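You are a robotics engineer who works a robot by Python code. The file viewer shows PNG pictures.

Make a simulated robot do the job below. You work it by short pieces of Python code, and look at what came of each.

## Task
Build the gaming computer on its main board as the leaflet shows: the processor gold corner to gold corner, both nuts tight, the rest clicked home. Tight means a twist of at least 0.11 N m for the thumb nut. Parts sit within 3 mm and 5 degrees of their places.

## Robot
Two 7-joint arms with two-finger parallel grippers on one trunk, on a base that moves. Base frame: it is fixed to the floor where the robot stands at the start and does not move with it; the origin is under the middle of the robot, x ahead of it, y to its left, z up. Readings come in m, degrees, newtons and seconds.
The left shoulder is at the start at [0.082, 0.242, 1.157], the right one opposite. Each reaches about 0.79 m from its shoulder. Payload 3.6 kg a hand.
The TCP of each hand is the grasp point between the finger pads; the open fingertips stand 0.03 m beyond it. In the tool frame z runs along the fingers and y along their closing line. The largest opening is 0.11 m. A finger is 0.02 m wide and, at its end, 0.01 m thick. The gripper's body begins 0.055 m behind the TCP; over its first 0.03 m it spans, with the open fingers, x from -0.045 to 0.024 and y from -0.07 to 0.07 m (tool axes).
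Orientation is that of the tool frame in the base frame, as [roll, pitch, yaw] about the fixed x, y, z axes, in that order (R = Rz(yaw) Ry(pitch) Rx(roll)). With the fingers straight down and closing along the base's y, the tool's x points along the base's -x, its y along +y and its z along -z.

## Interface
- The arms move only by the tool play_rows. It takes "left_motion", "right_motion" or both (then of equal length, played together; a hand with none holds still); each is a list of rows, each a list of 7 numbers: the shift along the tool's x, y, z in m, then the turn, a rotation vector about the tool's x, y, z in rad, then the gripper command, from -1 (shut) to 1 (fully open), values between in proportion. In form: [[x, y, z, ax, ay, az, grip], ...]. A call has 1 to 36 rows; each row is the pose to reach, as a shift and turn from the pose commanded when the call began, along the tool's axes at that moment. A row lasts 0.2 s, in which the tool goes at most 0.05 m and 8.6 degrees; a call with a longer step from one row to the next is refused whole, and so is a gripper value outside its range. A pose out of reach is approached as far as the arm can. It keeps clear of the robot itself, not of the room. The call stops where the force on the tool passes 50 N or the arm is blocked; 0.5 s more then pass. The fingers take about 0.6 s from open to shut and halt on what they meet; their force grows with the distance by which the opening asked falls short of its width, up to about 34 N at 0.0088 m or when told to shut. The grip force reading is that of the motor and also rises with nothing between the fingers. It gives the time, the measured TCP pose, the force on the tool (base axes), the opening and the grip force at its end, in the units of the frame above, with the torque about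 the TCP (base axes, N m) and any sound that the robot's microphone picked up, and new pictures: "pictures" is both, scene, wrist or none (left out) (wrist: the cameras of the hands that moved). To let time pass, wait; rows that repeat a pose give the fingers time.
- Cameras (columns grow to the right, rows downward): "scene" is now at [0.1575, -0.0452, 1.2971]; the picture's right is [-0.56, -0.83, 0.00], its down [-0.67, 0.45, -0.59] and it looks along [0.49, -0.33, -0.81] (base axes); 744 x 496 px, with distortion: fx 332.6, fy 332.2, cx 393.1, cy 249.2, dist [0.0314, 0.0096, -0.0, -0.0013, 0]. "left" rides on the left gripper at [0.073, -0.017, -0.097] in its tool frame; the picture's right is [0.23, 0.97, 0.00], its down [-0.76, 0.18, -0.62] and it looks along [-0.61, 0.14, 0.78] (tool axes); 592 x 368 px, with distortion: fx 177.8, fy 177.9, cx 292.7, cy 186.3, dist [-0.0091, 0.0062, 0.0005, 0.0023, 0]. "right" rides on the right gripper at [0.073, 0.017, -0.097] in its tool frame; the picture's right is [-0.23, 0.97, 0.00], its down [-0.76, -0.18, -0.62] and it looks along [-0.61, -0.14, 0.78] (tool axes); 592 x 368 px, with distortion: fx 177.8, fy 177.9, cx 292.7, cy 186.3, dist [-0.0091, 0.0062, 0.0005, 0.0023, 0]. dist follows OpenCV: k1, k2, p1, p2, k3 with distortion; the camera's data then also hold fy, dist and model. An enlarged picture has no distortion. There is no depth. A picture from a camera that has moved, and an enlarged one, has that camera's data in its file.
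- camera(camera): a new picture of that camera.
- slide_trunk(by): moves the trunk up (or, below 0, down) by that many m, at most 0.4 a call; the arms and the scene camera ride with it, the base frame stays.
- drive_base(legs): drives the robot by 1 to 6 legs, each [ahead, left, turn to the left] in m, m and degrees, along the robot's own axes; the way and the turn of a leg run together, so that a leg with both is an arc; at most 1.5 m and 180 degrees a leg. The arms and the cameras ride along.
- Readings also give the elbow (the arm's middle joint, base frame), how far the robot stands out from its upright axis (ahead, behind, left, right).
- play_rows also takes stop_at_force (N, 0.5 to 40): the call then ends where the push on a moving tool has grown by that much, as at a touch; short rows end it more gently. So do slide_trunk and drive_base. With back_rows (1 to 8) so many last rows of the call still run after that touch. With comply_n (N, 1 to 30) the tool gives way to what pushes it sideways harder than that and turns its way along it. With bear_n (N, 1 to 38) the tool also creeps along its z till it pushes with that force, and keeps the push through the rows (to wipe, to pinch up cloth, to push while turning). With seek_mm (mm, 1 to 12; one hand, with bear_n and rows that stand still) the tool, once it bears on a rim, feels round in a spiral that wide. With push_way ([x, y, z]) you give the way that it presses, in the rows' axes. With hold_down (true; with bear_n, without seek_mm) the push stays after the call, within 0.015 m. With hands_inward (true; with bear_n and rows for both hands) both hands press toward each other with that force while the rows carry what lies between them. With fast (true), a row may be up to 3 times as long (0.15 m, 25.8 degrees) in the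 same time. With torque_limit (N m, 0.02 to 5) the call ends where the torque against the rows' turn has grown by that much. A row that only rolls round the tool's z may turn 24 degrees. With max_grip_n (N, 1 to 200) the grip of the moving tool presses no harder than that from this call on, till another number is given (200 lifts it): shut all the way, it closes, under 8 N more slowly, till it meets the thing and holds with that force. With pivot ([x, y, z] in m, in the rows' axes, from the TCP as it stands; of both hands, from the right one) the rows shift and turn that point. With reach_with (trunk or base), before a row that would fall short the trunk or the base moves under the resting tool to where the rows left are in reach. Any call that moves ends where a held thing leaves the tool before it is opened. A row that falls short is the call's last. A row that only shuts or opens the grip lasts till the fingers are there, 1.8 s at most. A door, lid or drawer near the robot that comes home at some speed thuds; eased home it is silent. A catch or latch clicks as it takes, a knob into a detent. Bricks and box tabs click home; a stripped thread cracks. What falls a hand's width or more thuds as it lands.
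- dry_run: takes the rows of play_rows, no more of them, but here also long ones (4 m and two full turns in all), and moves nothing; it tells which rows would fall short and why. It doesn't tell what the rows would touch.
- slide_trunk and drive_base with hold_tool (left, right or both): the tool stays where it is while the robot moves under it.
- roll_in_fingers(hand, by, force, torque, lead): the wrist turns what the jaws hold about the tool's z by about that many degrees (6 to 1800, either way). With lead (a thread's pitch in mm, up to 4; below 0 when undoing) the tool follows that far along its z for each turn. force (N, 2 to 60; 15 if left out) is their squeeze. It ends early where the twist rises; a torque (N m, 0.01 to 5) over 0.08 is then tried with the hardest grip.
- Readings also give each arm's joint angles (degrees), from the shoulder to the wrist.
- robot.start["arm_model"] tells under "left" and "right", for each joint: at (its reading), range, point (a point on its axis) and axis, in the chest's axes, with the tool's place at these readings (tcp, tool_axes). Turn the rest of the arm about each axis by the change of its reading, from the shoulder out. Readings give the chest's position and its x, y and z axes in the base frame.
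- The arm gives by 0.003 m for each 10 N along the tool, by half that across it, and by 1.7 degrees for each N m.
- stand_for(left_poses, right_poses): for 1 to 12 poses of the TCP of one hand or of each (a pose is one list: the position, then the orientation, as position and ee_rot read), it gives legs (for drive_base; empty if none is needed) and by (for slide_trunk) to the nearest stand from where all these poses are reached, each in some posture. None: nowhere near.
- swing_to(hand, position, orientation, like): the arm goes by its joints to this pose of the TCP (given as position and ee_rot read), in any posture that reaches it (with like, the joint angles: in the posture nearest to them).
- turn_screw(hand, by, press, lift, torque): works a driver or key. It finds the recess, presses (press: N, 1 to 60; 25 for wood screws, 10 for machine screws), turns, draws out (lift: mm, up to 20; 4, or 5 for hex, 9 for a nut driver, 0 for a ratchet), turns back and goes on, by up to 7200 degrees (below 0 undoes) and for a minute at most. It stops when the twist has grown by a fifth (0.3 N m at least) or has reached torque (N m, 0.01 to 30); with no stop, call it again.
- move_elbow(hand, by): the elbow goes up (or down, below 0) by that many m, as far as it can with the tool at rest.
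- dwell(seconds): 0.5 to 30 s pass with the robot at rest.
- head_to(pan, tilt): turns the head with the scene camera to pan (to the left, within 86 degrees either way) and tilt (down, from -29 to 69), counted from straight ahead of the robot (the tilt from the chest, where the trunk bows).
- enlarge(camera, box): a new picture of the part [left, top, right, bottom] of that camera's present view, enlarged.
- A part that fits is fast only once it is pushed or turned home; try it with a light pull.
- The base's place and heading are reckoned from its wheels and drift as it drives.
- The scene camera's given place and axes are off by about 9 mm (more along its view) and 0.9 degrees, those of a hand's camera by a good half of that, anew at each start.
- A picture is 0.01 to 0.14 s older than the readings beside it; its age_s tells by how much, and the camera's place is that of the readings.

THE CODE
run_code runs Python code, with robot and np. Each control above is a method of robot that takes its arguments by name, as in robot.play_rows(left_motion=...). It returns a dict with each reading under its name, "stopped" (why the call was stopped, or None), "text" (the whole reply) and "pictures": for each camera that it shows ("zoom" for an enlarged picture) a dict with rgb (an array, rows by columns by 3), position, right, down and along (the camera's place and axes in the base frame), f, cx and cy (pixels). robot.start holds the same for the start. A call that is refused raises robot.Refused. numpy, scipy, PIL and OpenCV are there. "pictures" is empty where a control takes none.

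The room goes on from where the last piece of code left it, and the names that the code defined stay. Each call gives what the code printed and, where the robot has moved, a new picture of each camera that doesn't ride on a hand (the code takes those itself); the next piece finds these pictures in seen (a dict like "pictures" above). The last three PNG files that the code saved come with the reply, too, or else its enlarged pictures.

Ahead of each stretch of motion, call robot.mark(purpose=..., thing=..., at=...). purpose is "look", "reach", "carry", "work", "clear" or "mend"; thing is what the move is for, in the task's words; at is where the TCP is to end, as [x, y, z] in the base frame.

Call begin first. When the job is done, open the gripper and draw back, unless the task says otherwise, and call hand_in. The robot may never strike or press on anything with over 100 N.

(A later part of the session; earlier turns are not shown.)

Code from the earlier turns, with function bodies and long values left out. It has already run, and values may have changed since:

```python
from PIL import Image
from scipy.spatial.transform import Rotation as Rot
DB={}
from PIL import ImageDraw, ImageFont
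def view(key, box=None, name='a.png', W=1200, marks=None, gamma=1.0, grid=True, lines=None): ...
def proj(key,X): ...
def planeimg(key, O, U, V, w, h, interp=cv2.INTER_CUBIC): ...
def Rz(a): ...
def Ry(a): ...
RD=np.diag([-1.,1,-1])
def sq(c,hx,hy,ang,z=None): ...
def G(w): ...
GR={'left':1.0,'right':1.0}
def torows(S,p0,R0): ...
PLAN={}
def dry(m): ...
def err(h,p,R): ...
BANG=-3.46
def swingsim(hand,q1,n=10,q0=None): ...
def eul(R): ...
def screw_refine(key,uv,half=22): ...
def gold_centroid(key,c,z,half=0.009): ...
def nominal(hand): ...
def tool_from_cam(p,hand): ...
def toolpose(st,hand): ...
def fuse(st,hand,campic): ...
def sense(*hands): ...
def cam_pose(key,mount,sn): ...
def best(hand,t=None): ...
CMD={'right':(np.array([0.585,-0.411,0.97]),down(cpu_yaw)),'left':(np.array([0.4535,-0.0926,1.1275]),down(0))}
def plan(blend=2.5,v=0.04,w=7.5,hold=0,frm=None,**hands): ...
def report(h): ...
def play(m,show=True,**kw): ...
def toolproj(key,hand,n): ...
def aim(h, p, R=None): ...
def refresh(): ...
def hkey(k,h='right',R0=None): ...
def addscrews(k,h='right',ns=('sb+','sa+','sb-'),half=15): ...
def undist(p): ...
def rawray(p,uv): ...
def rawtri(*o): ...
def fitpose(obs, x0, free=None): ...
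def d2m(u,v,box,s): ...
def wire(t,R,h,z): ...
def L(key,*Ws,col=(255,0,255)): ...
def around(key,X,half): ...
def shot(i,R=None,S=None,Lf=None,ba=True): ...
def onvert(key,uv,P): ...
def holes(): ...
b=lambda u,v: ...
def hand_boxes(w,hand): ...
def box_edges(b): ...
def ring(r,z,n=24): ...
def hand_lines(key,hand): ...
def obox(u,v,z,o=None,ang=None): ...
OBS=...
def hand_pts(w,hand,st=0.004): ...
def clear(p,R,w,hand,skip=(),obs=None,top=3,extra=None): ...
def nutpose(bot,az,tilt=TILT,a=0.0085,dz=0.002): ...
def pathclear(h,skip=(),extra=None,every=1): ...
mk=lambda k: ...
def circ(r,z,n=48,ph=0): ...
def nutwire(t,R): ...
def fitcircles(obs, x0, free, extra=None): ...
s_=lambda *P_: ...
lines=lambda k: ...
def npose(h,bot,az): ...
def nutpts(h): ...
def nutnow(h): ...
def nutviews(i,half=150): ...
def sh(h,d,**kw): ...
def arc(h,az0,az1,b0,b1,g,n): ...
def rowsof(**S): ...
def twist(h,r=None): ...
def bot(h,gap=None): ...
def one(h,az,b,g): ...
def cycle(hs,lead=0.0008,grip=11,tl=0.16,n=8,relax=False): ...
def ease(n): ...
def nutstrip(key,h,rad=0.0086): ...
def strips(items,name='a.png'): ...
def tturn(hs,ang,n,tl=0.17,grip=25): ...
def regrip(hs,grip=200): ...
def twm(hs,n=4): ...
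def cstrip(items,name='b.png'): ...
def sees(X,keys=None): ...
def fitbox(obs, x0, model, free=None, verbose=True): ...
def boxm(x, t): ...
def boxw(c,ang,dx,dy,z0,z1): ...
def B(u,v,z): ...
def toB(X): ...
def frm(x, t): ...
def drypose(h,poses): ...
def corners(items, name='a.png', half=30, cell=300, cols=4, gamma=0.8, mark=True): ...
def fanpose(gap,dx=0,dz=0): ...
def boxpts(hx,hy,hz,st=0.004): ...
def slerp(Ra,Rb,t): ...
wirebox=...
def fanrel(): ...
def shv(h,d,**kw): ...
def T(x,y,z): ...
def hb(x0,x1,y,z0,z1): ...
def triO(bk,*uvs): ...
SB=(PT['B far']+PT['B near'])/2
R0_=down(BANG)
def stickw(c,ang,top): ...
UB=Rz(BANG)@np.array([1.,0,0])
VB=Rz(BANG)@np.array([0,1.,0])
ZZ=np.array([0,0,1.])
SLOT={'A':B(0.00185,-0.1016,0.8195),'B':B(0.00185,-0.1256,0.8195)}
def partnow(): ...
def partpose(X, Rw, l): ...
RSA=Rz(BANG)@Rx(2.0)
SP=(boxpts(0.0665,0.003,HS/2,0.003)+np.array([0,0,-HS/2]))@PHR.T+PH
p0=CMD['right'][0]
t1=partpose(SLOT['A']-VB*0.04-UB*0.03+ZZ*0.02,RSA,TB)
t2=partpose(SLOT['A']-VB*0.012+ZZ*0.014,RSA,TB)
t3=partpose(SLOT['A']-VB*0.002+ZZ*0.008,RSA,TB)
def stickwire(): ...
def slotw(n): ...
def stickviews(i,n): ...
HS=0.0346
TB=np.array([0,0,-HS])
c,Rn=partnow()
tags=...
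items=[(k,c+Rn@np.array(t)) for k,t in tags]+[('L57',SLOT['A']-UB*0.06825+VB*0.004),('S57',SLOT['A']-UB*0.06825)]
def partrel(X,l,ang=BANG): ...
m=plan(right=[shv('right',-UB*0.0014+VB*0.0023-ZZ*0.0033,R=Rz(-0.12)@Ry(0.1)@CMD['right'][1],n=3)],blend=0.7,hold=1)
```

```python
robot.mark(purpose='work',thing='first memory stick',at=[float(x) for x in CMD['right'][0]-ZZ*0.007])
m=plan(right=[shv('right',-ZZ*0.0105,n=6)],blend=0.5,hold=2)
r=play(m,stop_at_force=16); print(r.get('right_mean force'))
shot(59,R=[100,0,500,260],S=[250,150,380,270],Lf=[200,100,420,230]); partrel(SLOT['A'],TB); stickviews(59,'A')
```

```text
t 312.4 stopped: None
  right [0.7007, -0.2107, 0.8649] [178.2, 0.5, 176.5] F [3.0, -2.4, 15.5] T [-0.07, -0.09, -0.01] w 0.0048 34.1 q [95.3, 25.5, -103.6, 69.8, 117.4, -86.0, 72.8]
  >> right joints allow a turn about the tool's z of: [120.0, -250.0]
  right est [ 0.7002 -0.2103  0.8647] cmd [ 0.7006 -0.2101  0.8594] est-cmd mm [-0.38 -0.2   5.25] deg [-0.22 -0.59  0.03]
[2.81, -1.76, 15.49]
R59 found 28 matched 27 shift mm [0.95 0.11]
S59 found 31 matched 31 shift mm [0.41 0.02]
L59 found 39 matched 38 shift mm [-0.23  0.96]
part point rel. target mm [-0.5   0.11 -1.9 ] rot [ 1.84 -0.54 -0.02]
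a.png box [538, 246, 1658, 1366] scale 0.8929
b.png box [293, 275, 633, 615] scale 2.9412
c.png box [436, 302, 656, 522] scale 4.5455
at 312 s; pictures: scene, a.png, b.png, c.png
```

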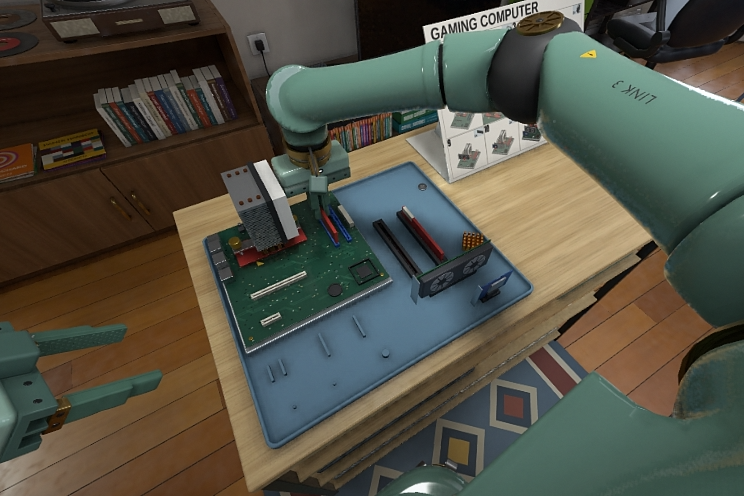

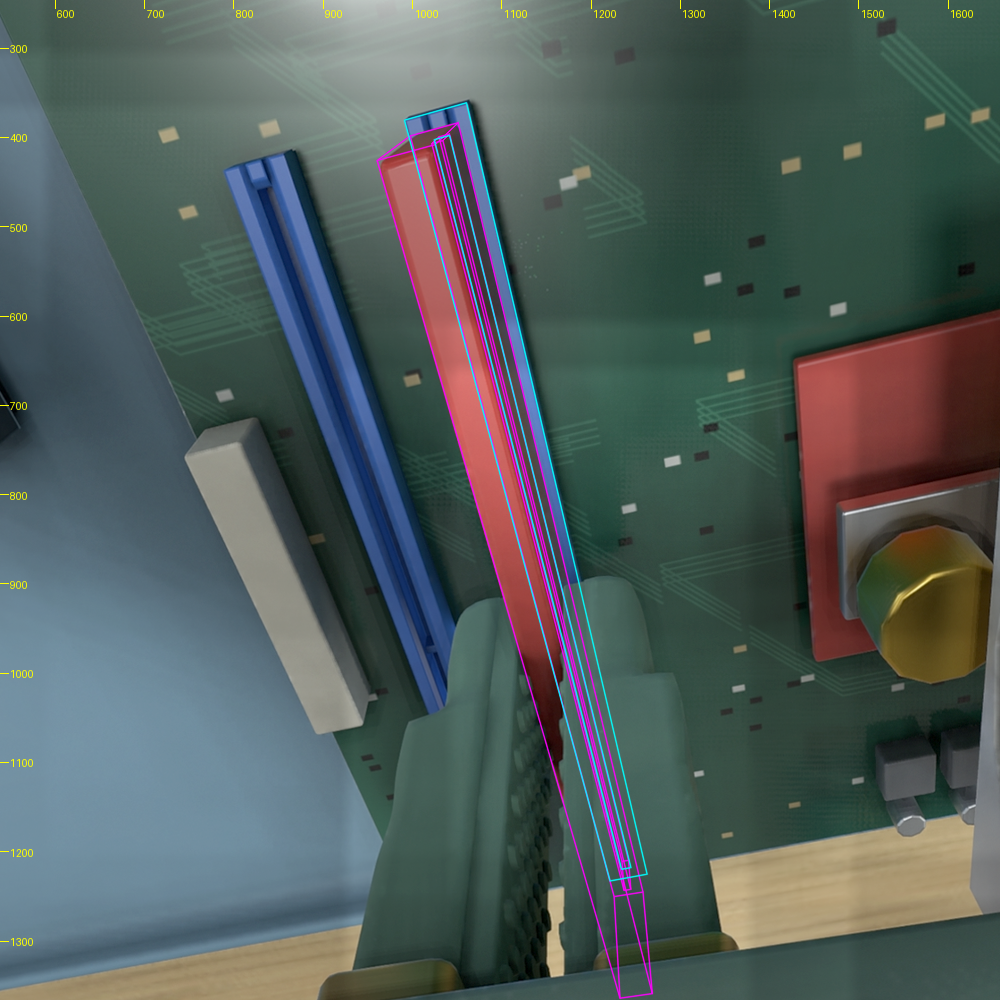

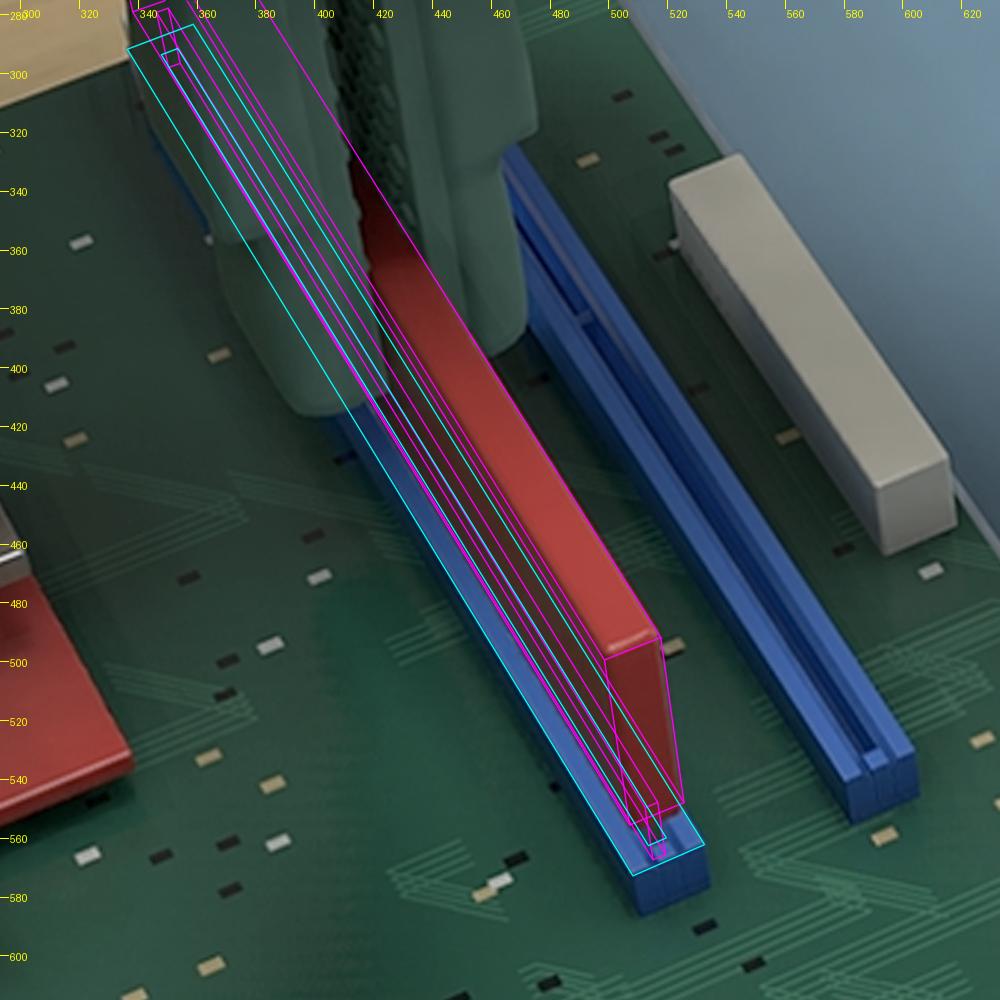

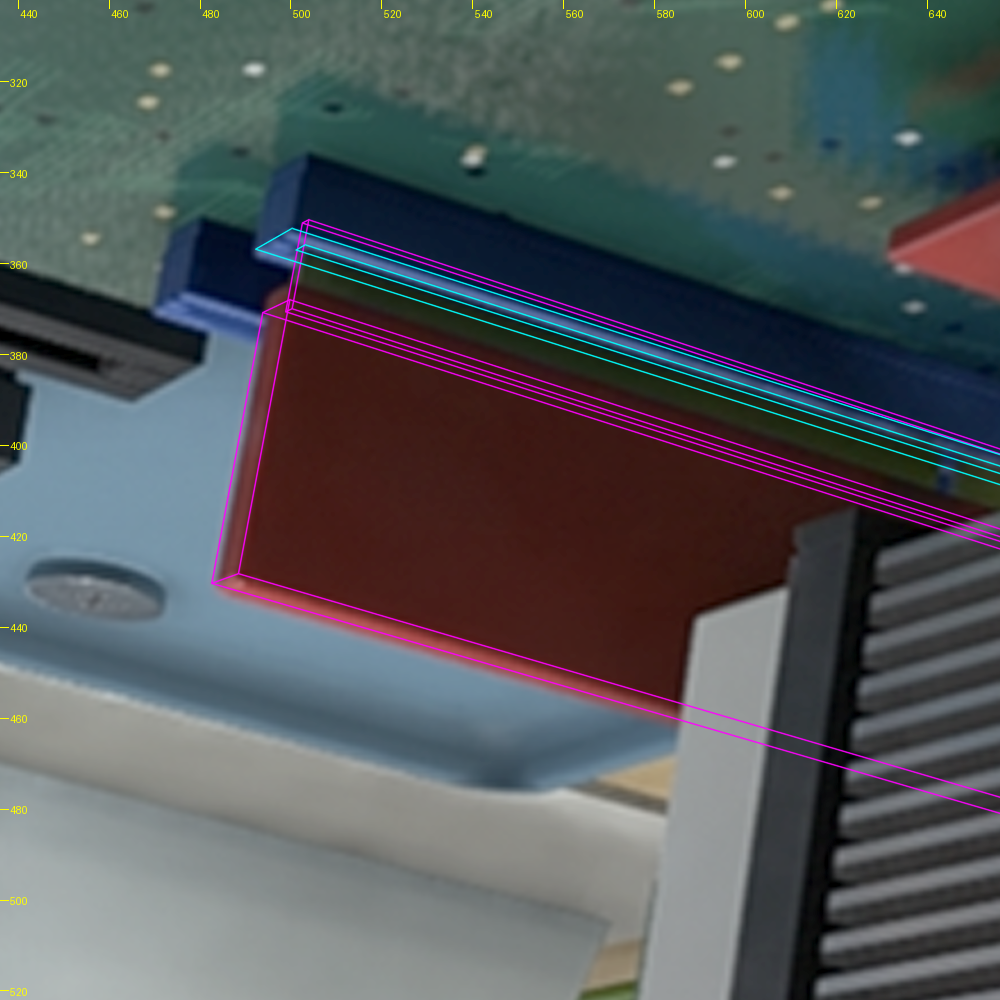

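```python
def sideimg(key,O,U,hw,z0,z1,res=0.00005):
    w=int(2*hw/res); h=int((z1-z0)/res); O=np.r_[O[:2],z1]-U*hw
    return planeimg(key,O,U*res,-ZZ*res,w,h)
def sides(keys,O,U,hw,z0,z1,name='a.png',res=0.00006,gamma=0.55):
    ims=[]
    for k in keys:
        o=sideimg(k,O,U,hw,z0,z1,res); o=(255*(o/255.)**gamma).astype(np.uint8); I=Image.fromarray(o); d=ImageDraw.Draw(I)
        st=[s for s in(1,2,5,10,20) if s*1e-3/res>=30][0]
        for z in range(int(np.ceil(z0*1e3/st))*st,int(z1*1e3)+1,st): Y=(z1-z*1e-3)/res; d.line([0,Y,10,Y],fill=(255,0,255)); d.text((12,Y-5),str(z),fill=(255,0,255))
        for t in range(-int(hw*1e3/st)*st,int(hw*1e3)+1,st): X=(hw+t*1e-3)/res; d.line([X,0,X,10],fill=(255,0,255)); d.text((X+2,10),str(t),fill=(255,0,255))
        d.text((60,I.height-12),k,fill=(0,255,255)); ims.append(np.array(I))
    Image.fromarray(np.vstack(ims)).save(name)
sides(['L57','L59'],SLOT['A'],UB,0.03,0.81,0.838,res=0.00006)
view('R45',around('R45',SLOT['B']+UB*0.0057,60),'b.png',gamma=0.6,W=800,marks={'top':proj('R45',SLOT['B']+UB*0.0057),'-2':proj('R45',SLOT['B']+UB*0.0057-ZZ*0.002)})
```

```text
b.png box [786, 477, 906, 597] scale 6.6667
at 312 s; pictures: a.png, b.png
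```

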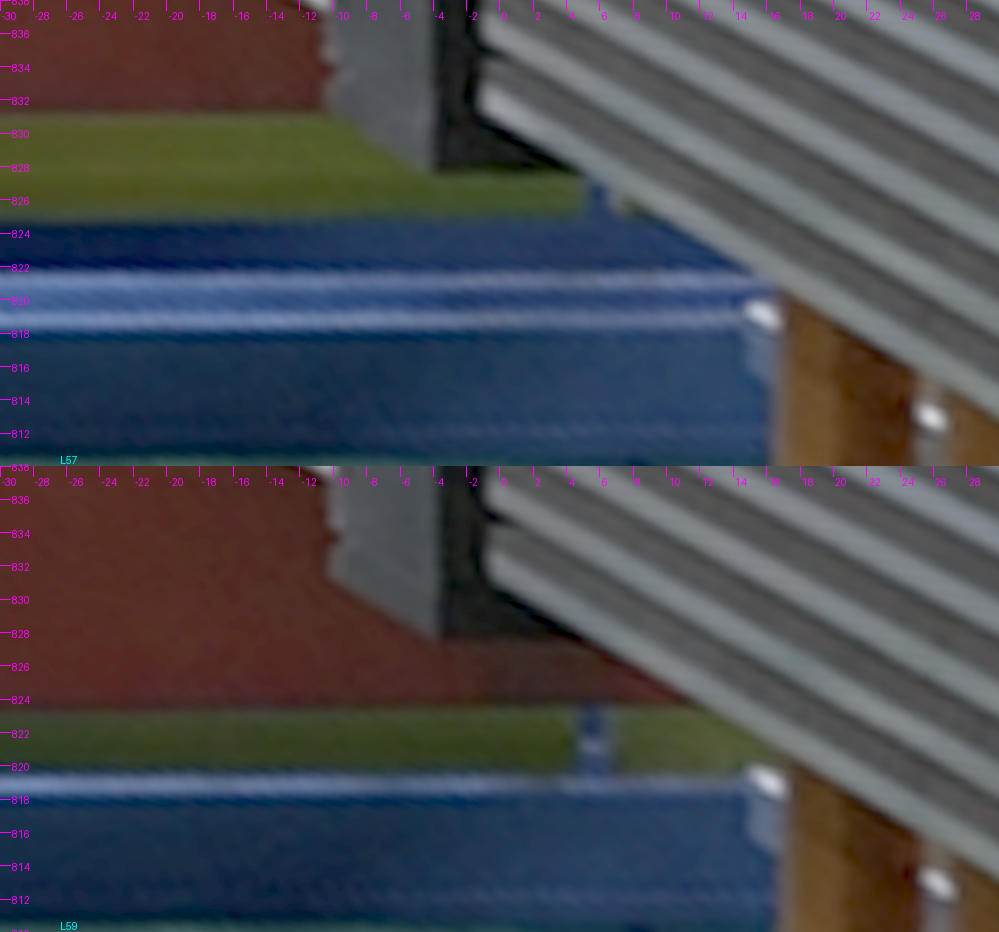

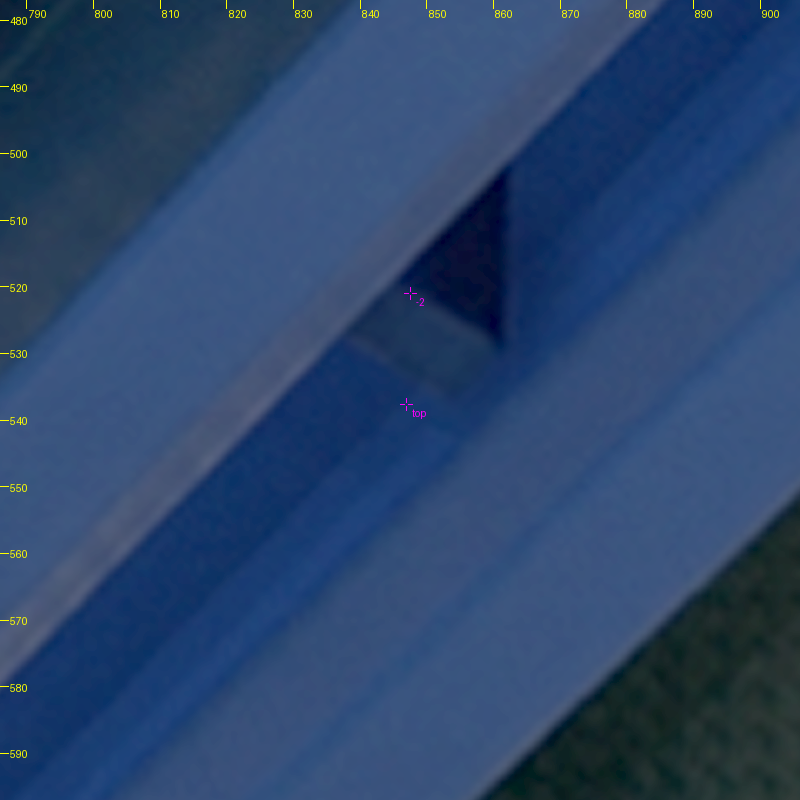

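```python
m=plan(right=[shv('right',-ZZ*0.006,n=4)],blend=0.5,hold=2)
r=play(m,stop_at_force=20); print(r.get('right_mean force'))
shot(60,R=[100,0,500,260],S=[250,150,380,270],Lf=[200,100,420,230]); partrel(SLOT['A'],TB); stickviews(60,'A')
sides(['L59','L60'],SLOT['A']-UB*0.035,UB,0.045,0.81,0.856,res=0.0001)
```

```text
t 314.0 stopped: None
  right [0.7005, -0.2111, 0.8609] [178.1, 0.2, 176.5] F [-0.3, -3.4, 23.3] T [-0.08, 0.22, 0.02] w 0.0048 34.1 q [94.8, 24.9, -103.4, 68.5, 117.8, -86.2, 72.2]
  >> right joints allow a turn about the tool's z of: [120.0, -250.0]
  >> heard: snap
  right est [ 0.7011 -0.2104  0.8613] cmd [ 0.7006 -0.2101  0.8534] est-cmd mm [ 0.44 -0.29  7.85] deg [-0.16 -0.24  0.03]
[-0.5, -3.03, 23.05]
R60 found 27 matched 27 shift mm [0.48 0.27]
S60 found 30 matched 30 shift mm [0.38 0.06]
L60 found 39 matched 38 shift mm [-0.4   1.08]
part point rel. target mm [-0.45  0.23 -5.2 ] rot [ 1.82 -0.14 -0.05]
a.png box [538, 245, 1658, 1365] scale 0.8929
b.png box [293, 281, 633, 621] scale 2.9412
c.png box [439, 294, 659, 514] scale 4.5455
at 314 s; pictures: scene, b.png, c.png, a.png
```

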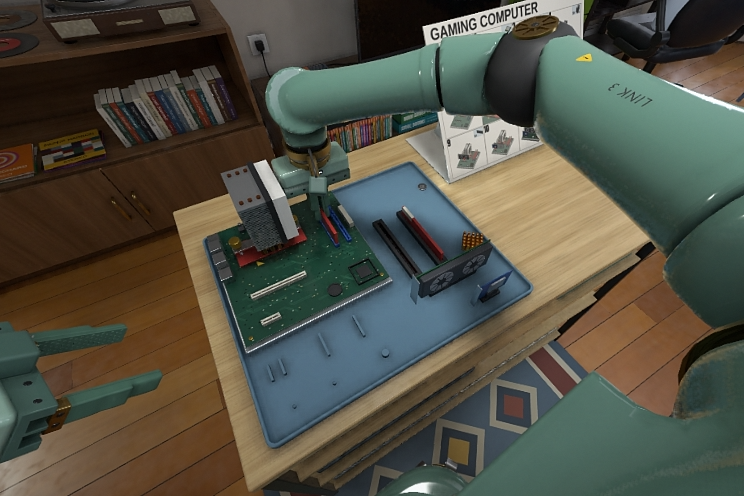

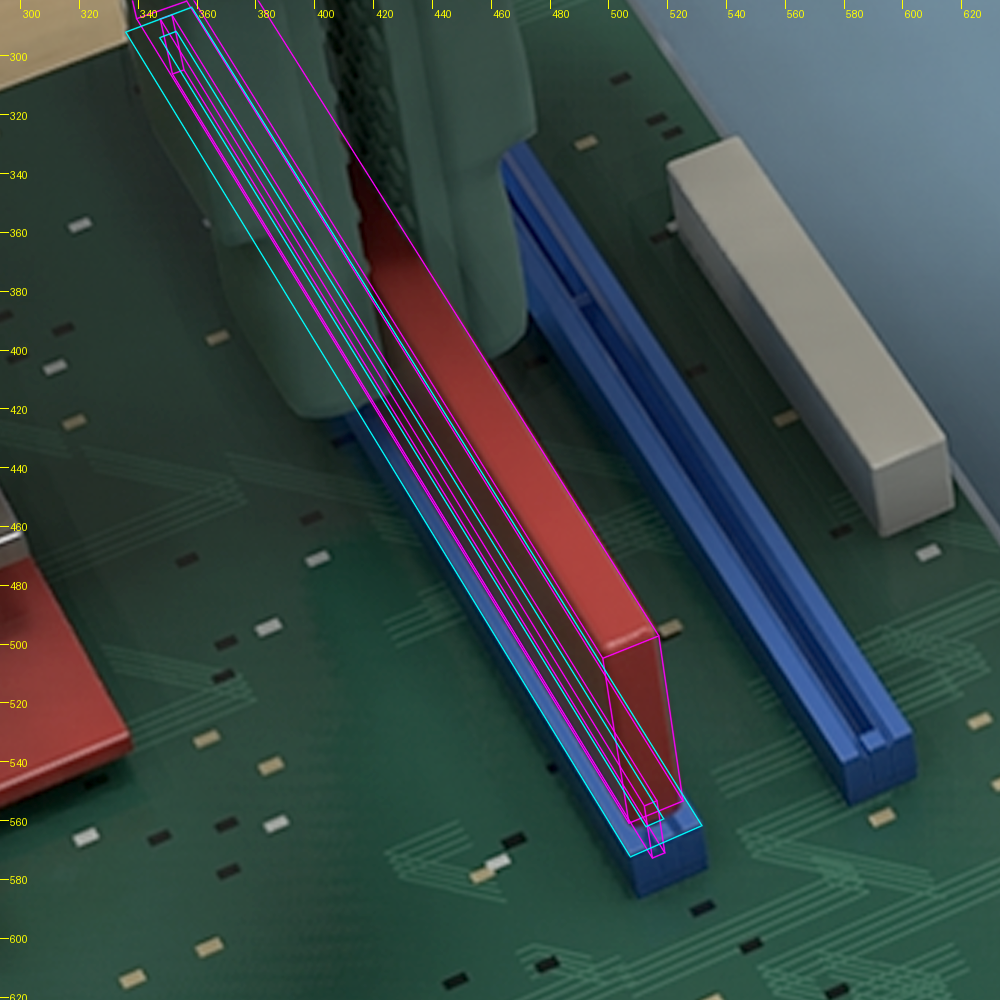

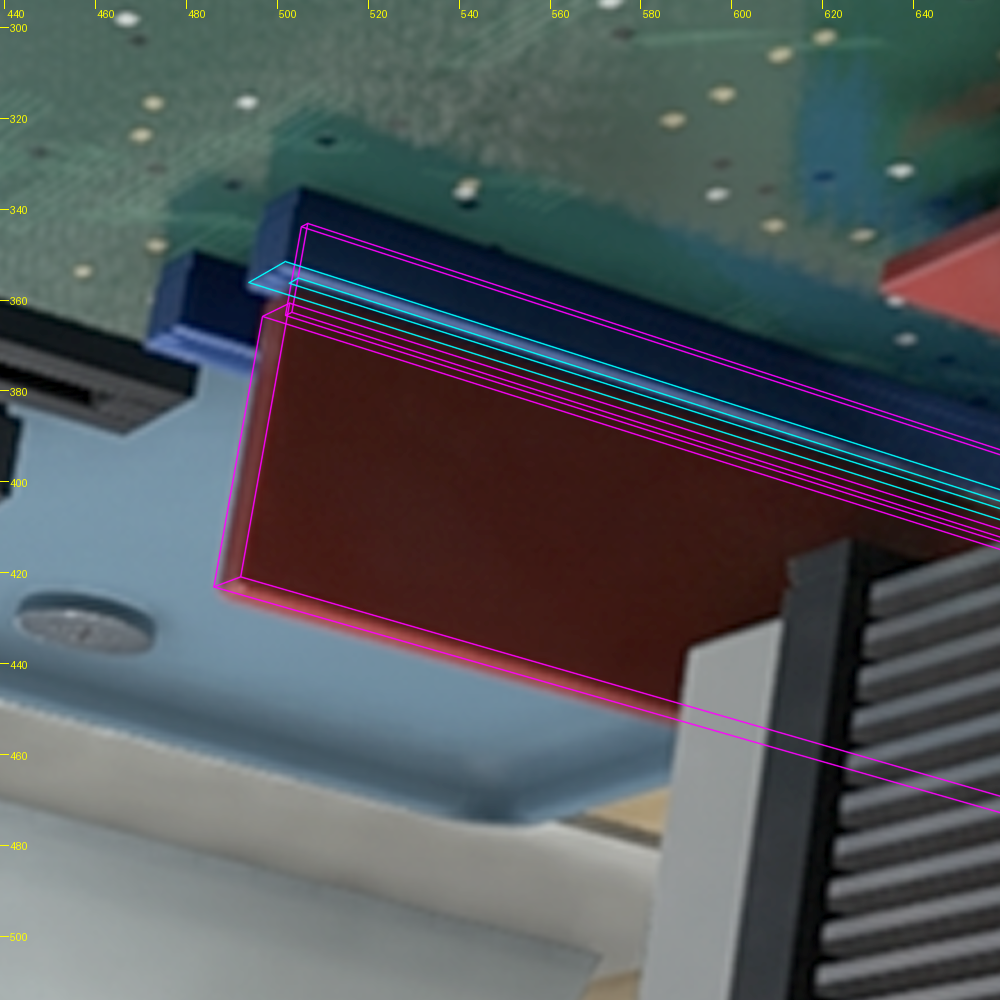

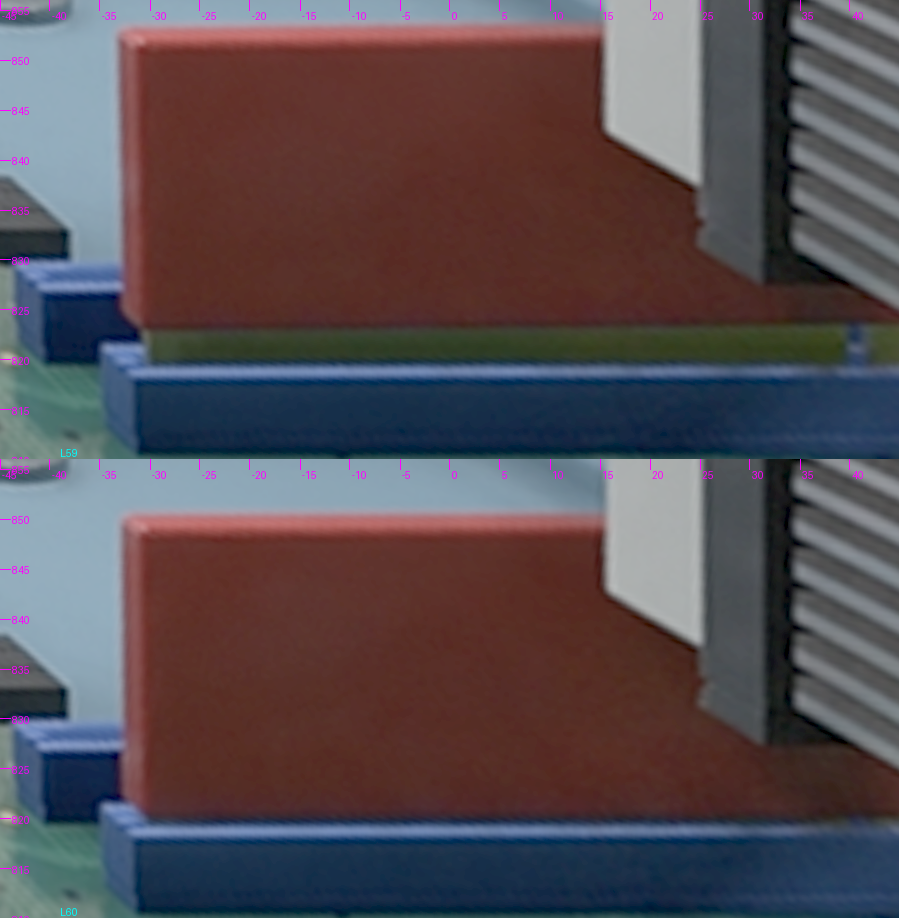

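```python
OBS['ramA']=obox([-0.0645,0.0682],[-0.1046,-0.0986],[0.81,0.849])
p0,Rc=CMD['right']; GB=SB+ZZ*0.0165; p1=p0+ZZ*0.009
CMD['right']=(p1,Rc); GR['right']=G(0.015)
m=plan(right=[dict(p=p1+ZZ*0.028-VB*0.002,v=0.016),dict(p=p1+ZZ*0.034-VB*0.035-UB*0.015,v=0.03,g=G(0.02)),dict(p=GB+ZZ*0.035+UB*0.004,R=R0_),dict(p=GB,v=0.014,g=G(0.017))],blend=1.5,hold=1)
q=Rot.from_matrix(Rc).as_quat()
PLAN['right']=np.vstack([np.r_[p0+ZZ*0.005,q,-1],np.r_[p1,q,-1],np.r_[p1,q,G(0.015)],PLAN['right']])
CMD['right']=(p0,Rc); m={'right_motion':torows(PLAN['right'],p0,Rc)}
d=dry(m); pathclear('right')
```

```text
rows 15 | every row is in reach
right [(1, -2.8, 'ramA', 'tip'), (2, -2.8, 'ramA', 'tip'), (3, 1.9, 'fan', 'body'), (4, 2.3, 'fan', 'body'), (5, 3.7, 'fan', 'body'), (6, 13.6, 'ramA', 'tip'), (7, 24.3, 'ramA', 'tip'), (8, 33.1, 'pwr', 'tip'), (9, 40.4, 'ramB', 'tip'), (10, 25.1, 'ramB', 'tip'), (11, 17.2, 'ramB', 'tip'), (12, 7.1, 'ramB', 'tip'), (13, 5.7, 'ramB', 'tip'), (14, 5.5, 'ramB', 'tip'), (15, 5.5, 'ramB', 'tip')]
at 314 s; pictures: scene
```

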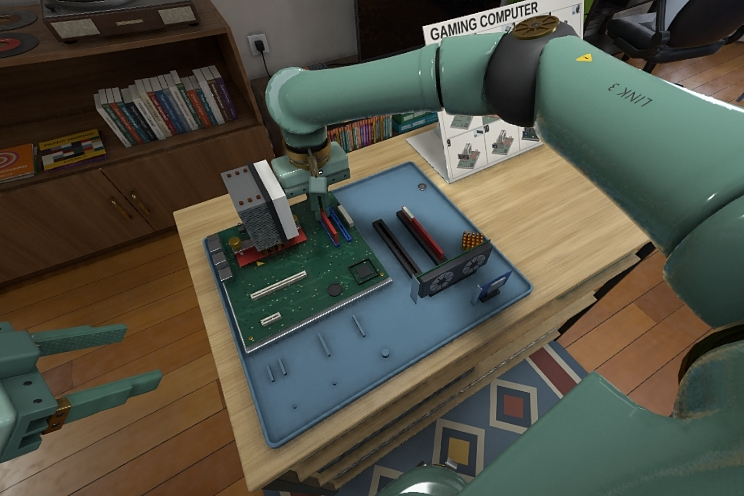

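```python
print(np.round((PLAN['right'][8:,:3]-GB)*1e3,1))
lat=[abs((s[:3]-GB)@VB) for s in PLAN['right'] if s[2]<GB[2]+0.026 and s[0]<0.65]
if max(lat)<0.002:
    robot.mark(purpose='reach',thing='second memory stick',at=[float(x) for x in GB])
    r=play(m)
    shot(61,R=[100,0,500,260],S=[250,150,380,270],Lf=[200,100,420,230])
    print(np.round(Rz(-BANG)@(best('right')[0]-GB)*1e3,2),np.round(np.degrees(Rot.from_matrix(best('right')[1]@R0_.T).as_rotvec()),2))
    view('R61',None,'a.png',gamma=0.75,W=1300,lines=L('R61',*stickw(SB,BANG,0.823)))
    view('S61',None,'b.png',gamma=0.75,W=1000,lines=L('S61',*stickw(SLOT['A'],BANG,0.8487)))
```

```text
[[48.  46.6 44.4]
 [21.7 18.6 38.8]
 [ 5.1  1.6 30. ]
 [ 1.9 -0.1 17. ]
 [ 0.5 -0.   4.6]
 [ 0.  -0.   0. ]
 [ 0.  -0.   0. ]]
t 317.5 stopped: None
  right [0.5776, -0.3522, 0.8395] [-179.9, 0.0, 176.3] F [-0.4, -0.4, -0.2] T [0.02, -0.01, -0.02] w 0.0179 0.0 q [97.3, 57.7, -111.0, 104.1, 105.4, -80.4, 74.5]
  >> right joints allow a turn about the tool's z of: [100.0, -250.0]
  right est [ 0.5773 -0.3527  0.8389] cmd [ 0.5774 -0.3525  0.8395] est-cmd mm [-0.13 -0.21 -0.59] deg [-0.12  0.01 -0.17]
R61 found 10 matched 10 shift mm [1.1  0.09]
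S61 found 36 matched 36 shift mm [0.37 0.13]
L61 found 40 matched 39 shift mm [-0.05  0.07]
[ 0.71 -0.41 -0.21] [-0.11 -0.   -0.14]
a.png box [0, 0, 2404, 1570] scale 0.5408
b.png box [0, 0, 776, 718] scale 1.2887
at 318 s; pictures: scene, a.png, b.png
```

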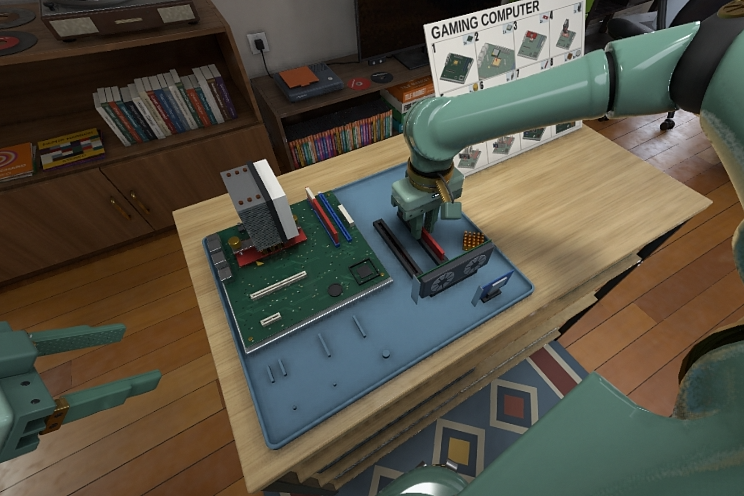

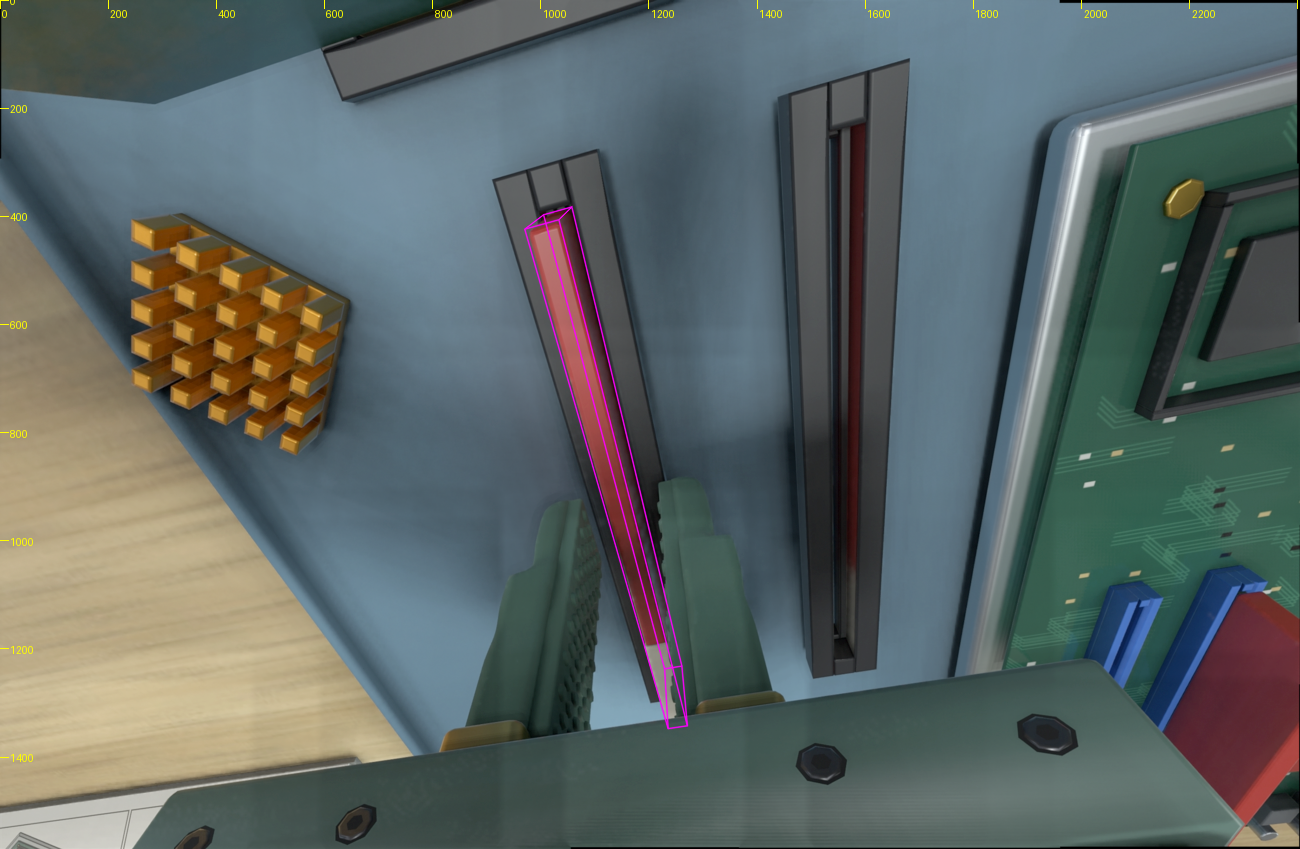

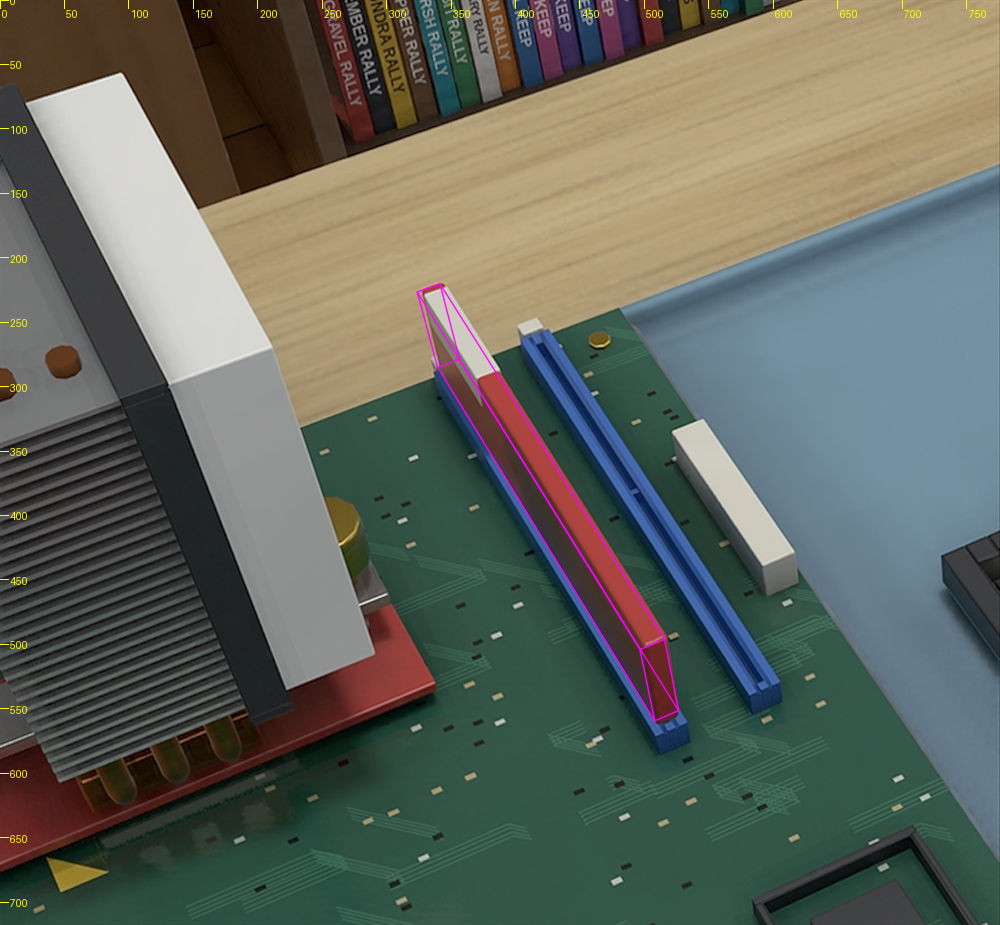

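```python
pe,Re=best('right'); PH=Re.T@(SB+UB*0.0003-pe); PH[1]=0; PHR=RD.T.copy(); print(PH*1e3)
SP=(boxpts(0.0665,0.003,HS/2,0.003)+np.array([0,0,-HS/2]))@PHR.T+PH
RS=Rz(BANG); p0=CMD['right'][0]; GR['right']=-1
t1=partpose(SLOT['B']-VB*0.04-UB*0.03+ZZ*0.021,RS,TB); t2=partpose(SLOT['B']-VB*0.008+ZZ*0.016,RS,TB); t3=partpose(SLOT['B']-VB*0.0003+ZZ*0.005,RS,TB)
m=plan(right=[dict(p=p0+ZZ*0.024,v=0.012),dict(p=p0+np.array([0.02,0.015,0.05]),v=0.025),dict(**t1,v=0.038),dict(**t2,v=0.022),dict(**t3,v=0.007)],blend=1.5,hold=1)
m['right_motion']=[[0,0,0,0,0,0,-1.0]]*2+m['right_motion']
d=dry(m); pathclear('right',extra=SP,skip=('ramB','holB','floor'))
robot.mark(purpose='carry',thing='second memory stick',at=[float(x) for x in partpose(SLOT['B']-ZZ*0.005,RS,TB)['p']])
r=play(m)
shot(62,R=[100,0,500,260],S=[250,150,380,270],Lf=[200,100,420,230]); partrel(SLOT['B'],TB)
c,Rn=partnow()
tags=[('R62',(-0.0663,0.003,0)),('R62',(-0.0663,-0.003,0)),('S62',(-0.0663,0.003,0)),('S62',(-0.0663,-0.003,0)),('S62',(-0.065,0,-HS)),('L62',(-0.065,0.0007,-HS)),('L62',(-0.0663,-0.003,0)),('R62',(-0.0663,0.003,-0.0277)),('R62',(-0.012,-0.003,0)),('R62',(-0.025,0.003,-0.0277))]
items=[(k,c+Rn@np.array(t)) for k,t in tags]+[('L62',SLOT['B']-UB*0.06825+VB*0.004),('S62',SLOT['B']-UB*0.06825)]
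cf=corners(items,half=16,gamma=0.6)
```

```text
[ 0.4113  0.     16.2938]
rows 15 | every row is in reach
right [(1, 33.2, 'gpu', 'held'), (2, 33.2, 'gpu', 'held'), (3, 36.5, 'gpu', 'held'), (4, 41.7, 'holA', 'held'), (5, 38.4, 'holA', 'held'), (6, 37.7, 'holA', 'held'), (7, 19.2, 'pwr', 'held'), (8, 11.4, 'pwr', 'held'), (9, 8.7, 'pwr', 'held'), (10, 7.7, 'pwr', 'held'), (11, 3.7, 'latch', 'held'), (12, 2.2, 'latch', 'held'), (13, 2.2, 'latch', 'held')]
t 320.9 stopped: None
  right [0.6984, -0.2331, 0.872] [-179.9, 0.0, 176.3] F [-0.4, 0.1, 0.6] T [-0.04, 0.0, -0.02] w 0.0046 33.9 q [97.5, 28.0, -105.1, 71.9, 118.8, -88.0, 73.1]
  >> right joints allow a turn about the tool's z of: [120.0, -250.0]
  right est [ 0.6987 -0.2329  0.8723] cmd [ 0.7001 -0.2331  0.8754] est-cmd mm [-1.37  0.17 -3.05] deg [-0.08  0.   -0.19]
R62 found 25 matched 24 shift mm [-0.03 -0.16]
S62 found 33 matched 32 shift mm [0.34 0.08]
L62 found 41 matched 40 shift mm [ 0.13 -0.06]
part point rel. target mm [-1.28 -0.43  2.06] rot [-0.09 -0.02 -0.05]
at 321 s; pictures: scene, a.png
```

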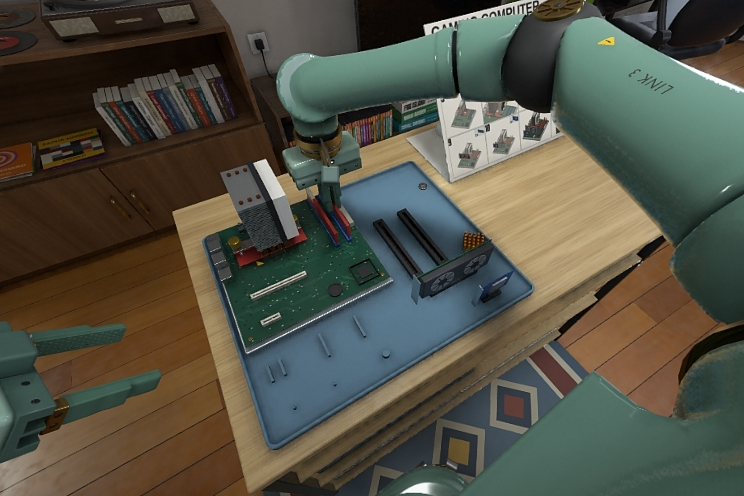

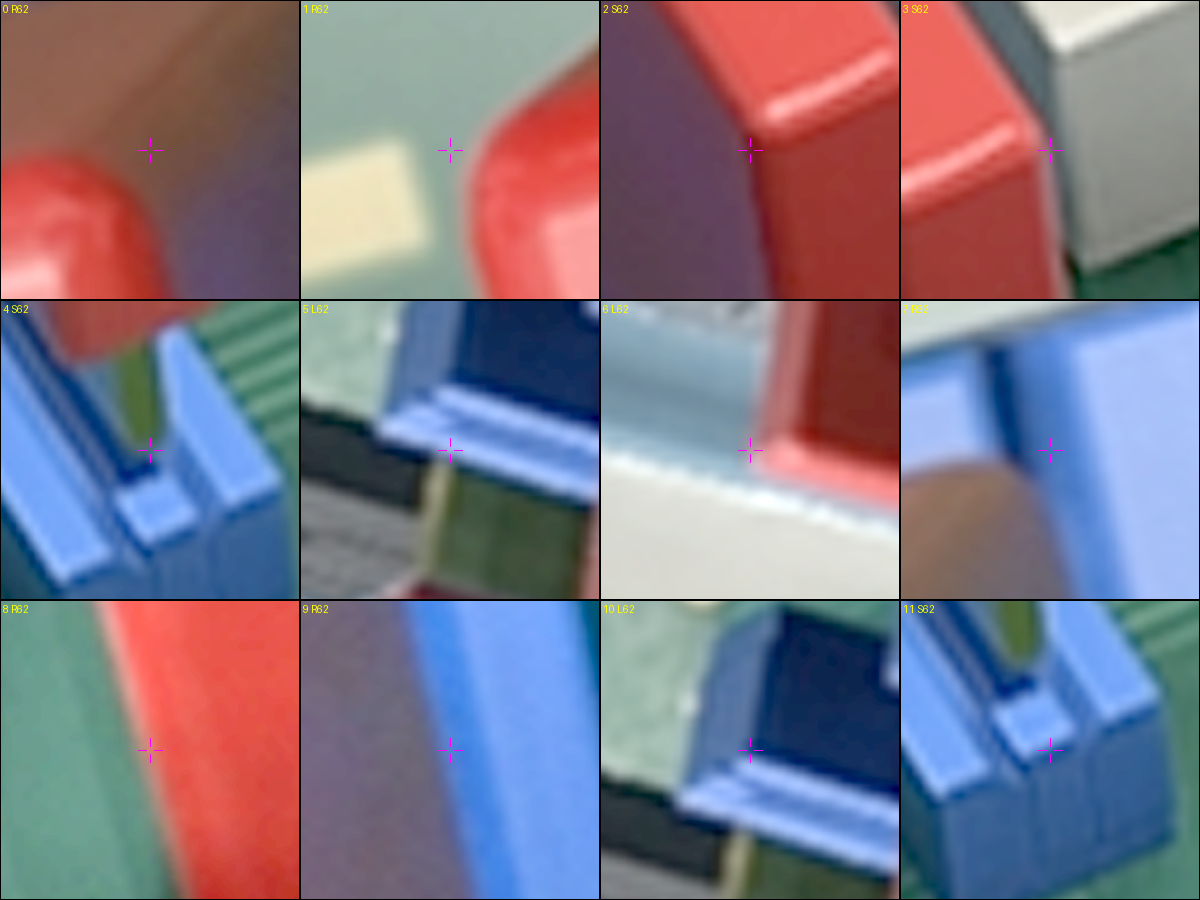

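```python
robot.mark(purpose='work',thing='second memory stick',at=[float(x) for x in CMD['right'][0]-ZZ*0.007])
p0=CMD['right'][0]; d0=UB*0.0011+VB*0.0006
m=plan(right=[dict(p=p0+d0-ZZ*0.0006,n=2),dict(p=p0+d0-ZZ*0.0058,n=3)],blend=0.5,hold=1)
r=play(m,stop_at_force=10)
shot(63,R=[100,0,500,260],Lf=[200,100,420,230]); partrel(SLOT['B'],TB)
sides(['L62','L63'],SLOT['B']-UB*0.055,UB,0.025,0.81,0.835,res=0.00005)
```

```text
t 322.5 stopped: None
  right [0.7, -0.232, 0.8702] [-179.7, 0.1, 176.4] F [-1.8, -2.3, 7.0] T [-0.13, -0.02, 0.05] w 0.0046 34.1 q [97.1, 27.4, -105.0, 70.9, 118.4, -87.9, 72.7]
  >> right joints allow a turn about the tool's z of: [120.0, -250.0]
  right est [ 0.6997 -0.2325  0.8705] cmd [ 0.7012 -0.2326  0.8696] est-cmd mm [-1.48  0.08  0.94] deg [-0.4  -0.15 -0.11]
R63 found 24 matched 23 shift mm [0.82 0.07]
L63 found 40 matched 39 shift mm [-0.01 -0.13]
part point rel. target mm [ 0.65  0.12 -0.07] rot [-0.36 -0.19 -0.08]
at 323 s; pictures: scene, a.png
```

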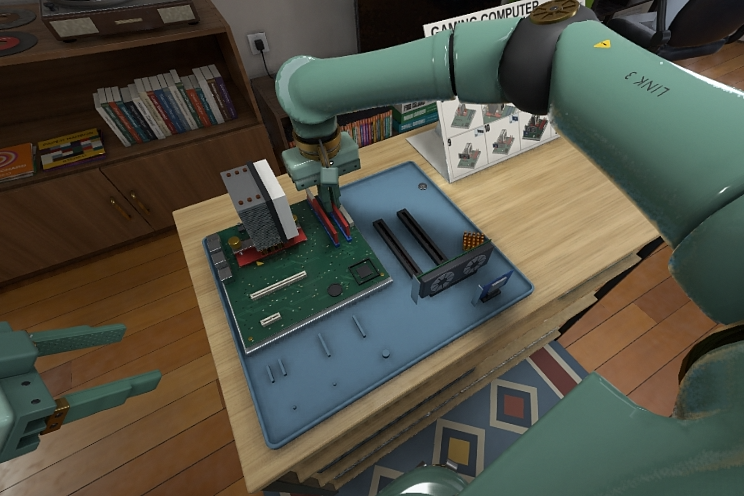

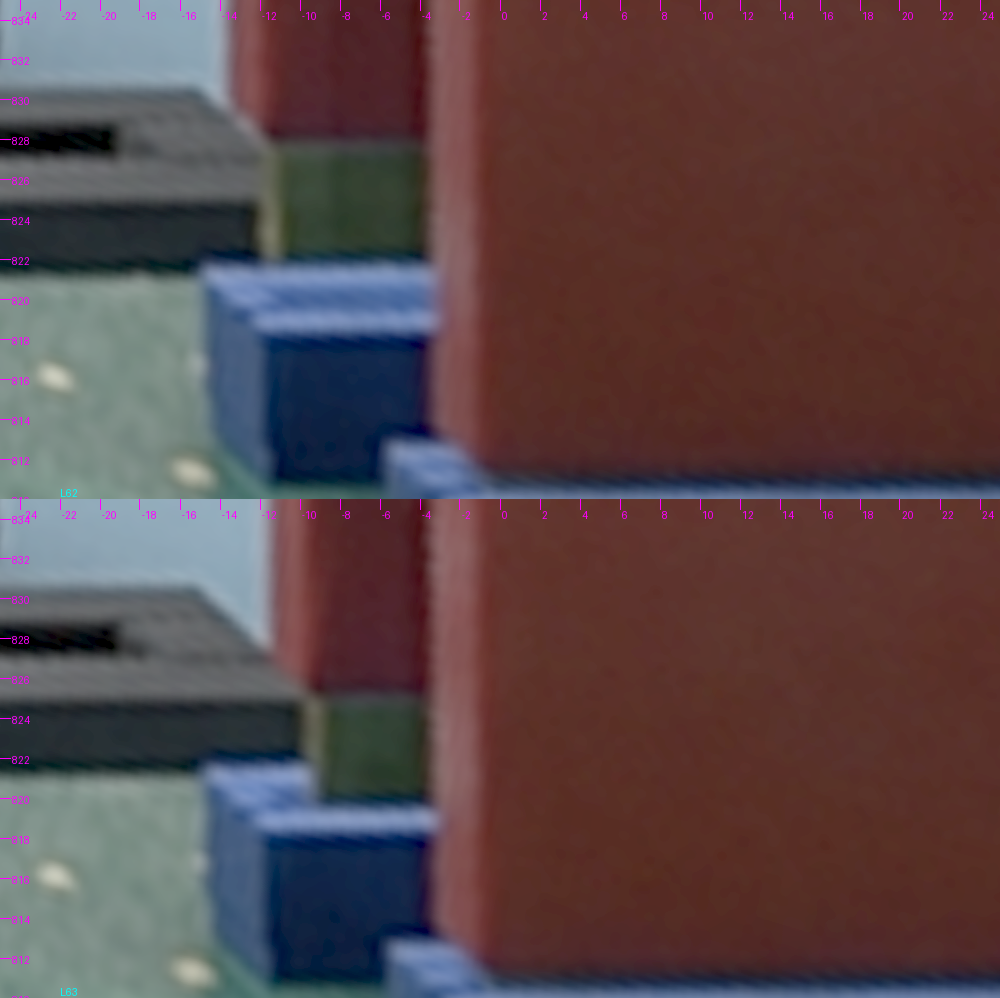

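```python
m=plan(right=[shv('right',-UB*0.0014-VB*0.0007-ZZ*0.001,n=2)],blend=0.5,hold=2)
r=play(m,stop_at_force=10); print(r.get('right_mean force'))
shot(64,R=[100,0,500,260],Lf=[200,100,420,230]); partrel(SLOT['B'],TB)
sides(['L63','L64'],SLOT['B']-UB*0.055,UB,0.025,0.81,0.835,res=0.00005)
```

```text
t 323.7 stopped: None
  right [0.6998, -0.232, 0.87] [-179.8, 0.2, 176.4] F [0.6, -0.9, 8.4] T [-0.1, -0.12, 0.02] w 0.0046 34.5 q [97.1, 27.7, -105.0, 71.2, 118.2, -87.6, 72.7]
  >> right joints allow a turn about the tool's z of: [120.0, -250.0]
  right est [ 0.6997 -0.2325  0.8707] cmd [ 0.6998 -0.2332  0.8686] est-cmd mm [-0.09  0.67  2.14] deg [-0.24 -0.29 -0.1 ]
[0.64, -0.99, 9.12]
R64 found 24 matched 23 shift mm [ 0.51 -0.13]
L64 found 41 matched 40 shift mm [-0.2   0.29]
part point rel. target mm [ 0.59  0.15 -0.28] rot [-0.21 -0.34 -0.07]
at 324 s; pictures: scene, a.png
```

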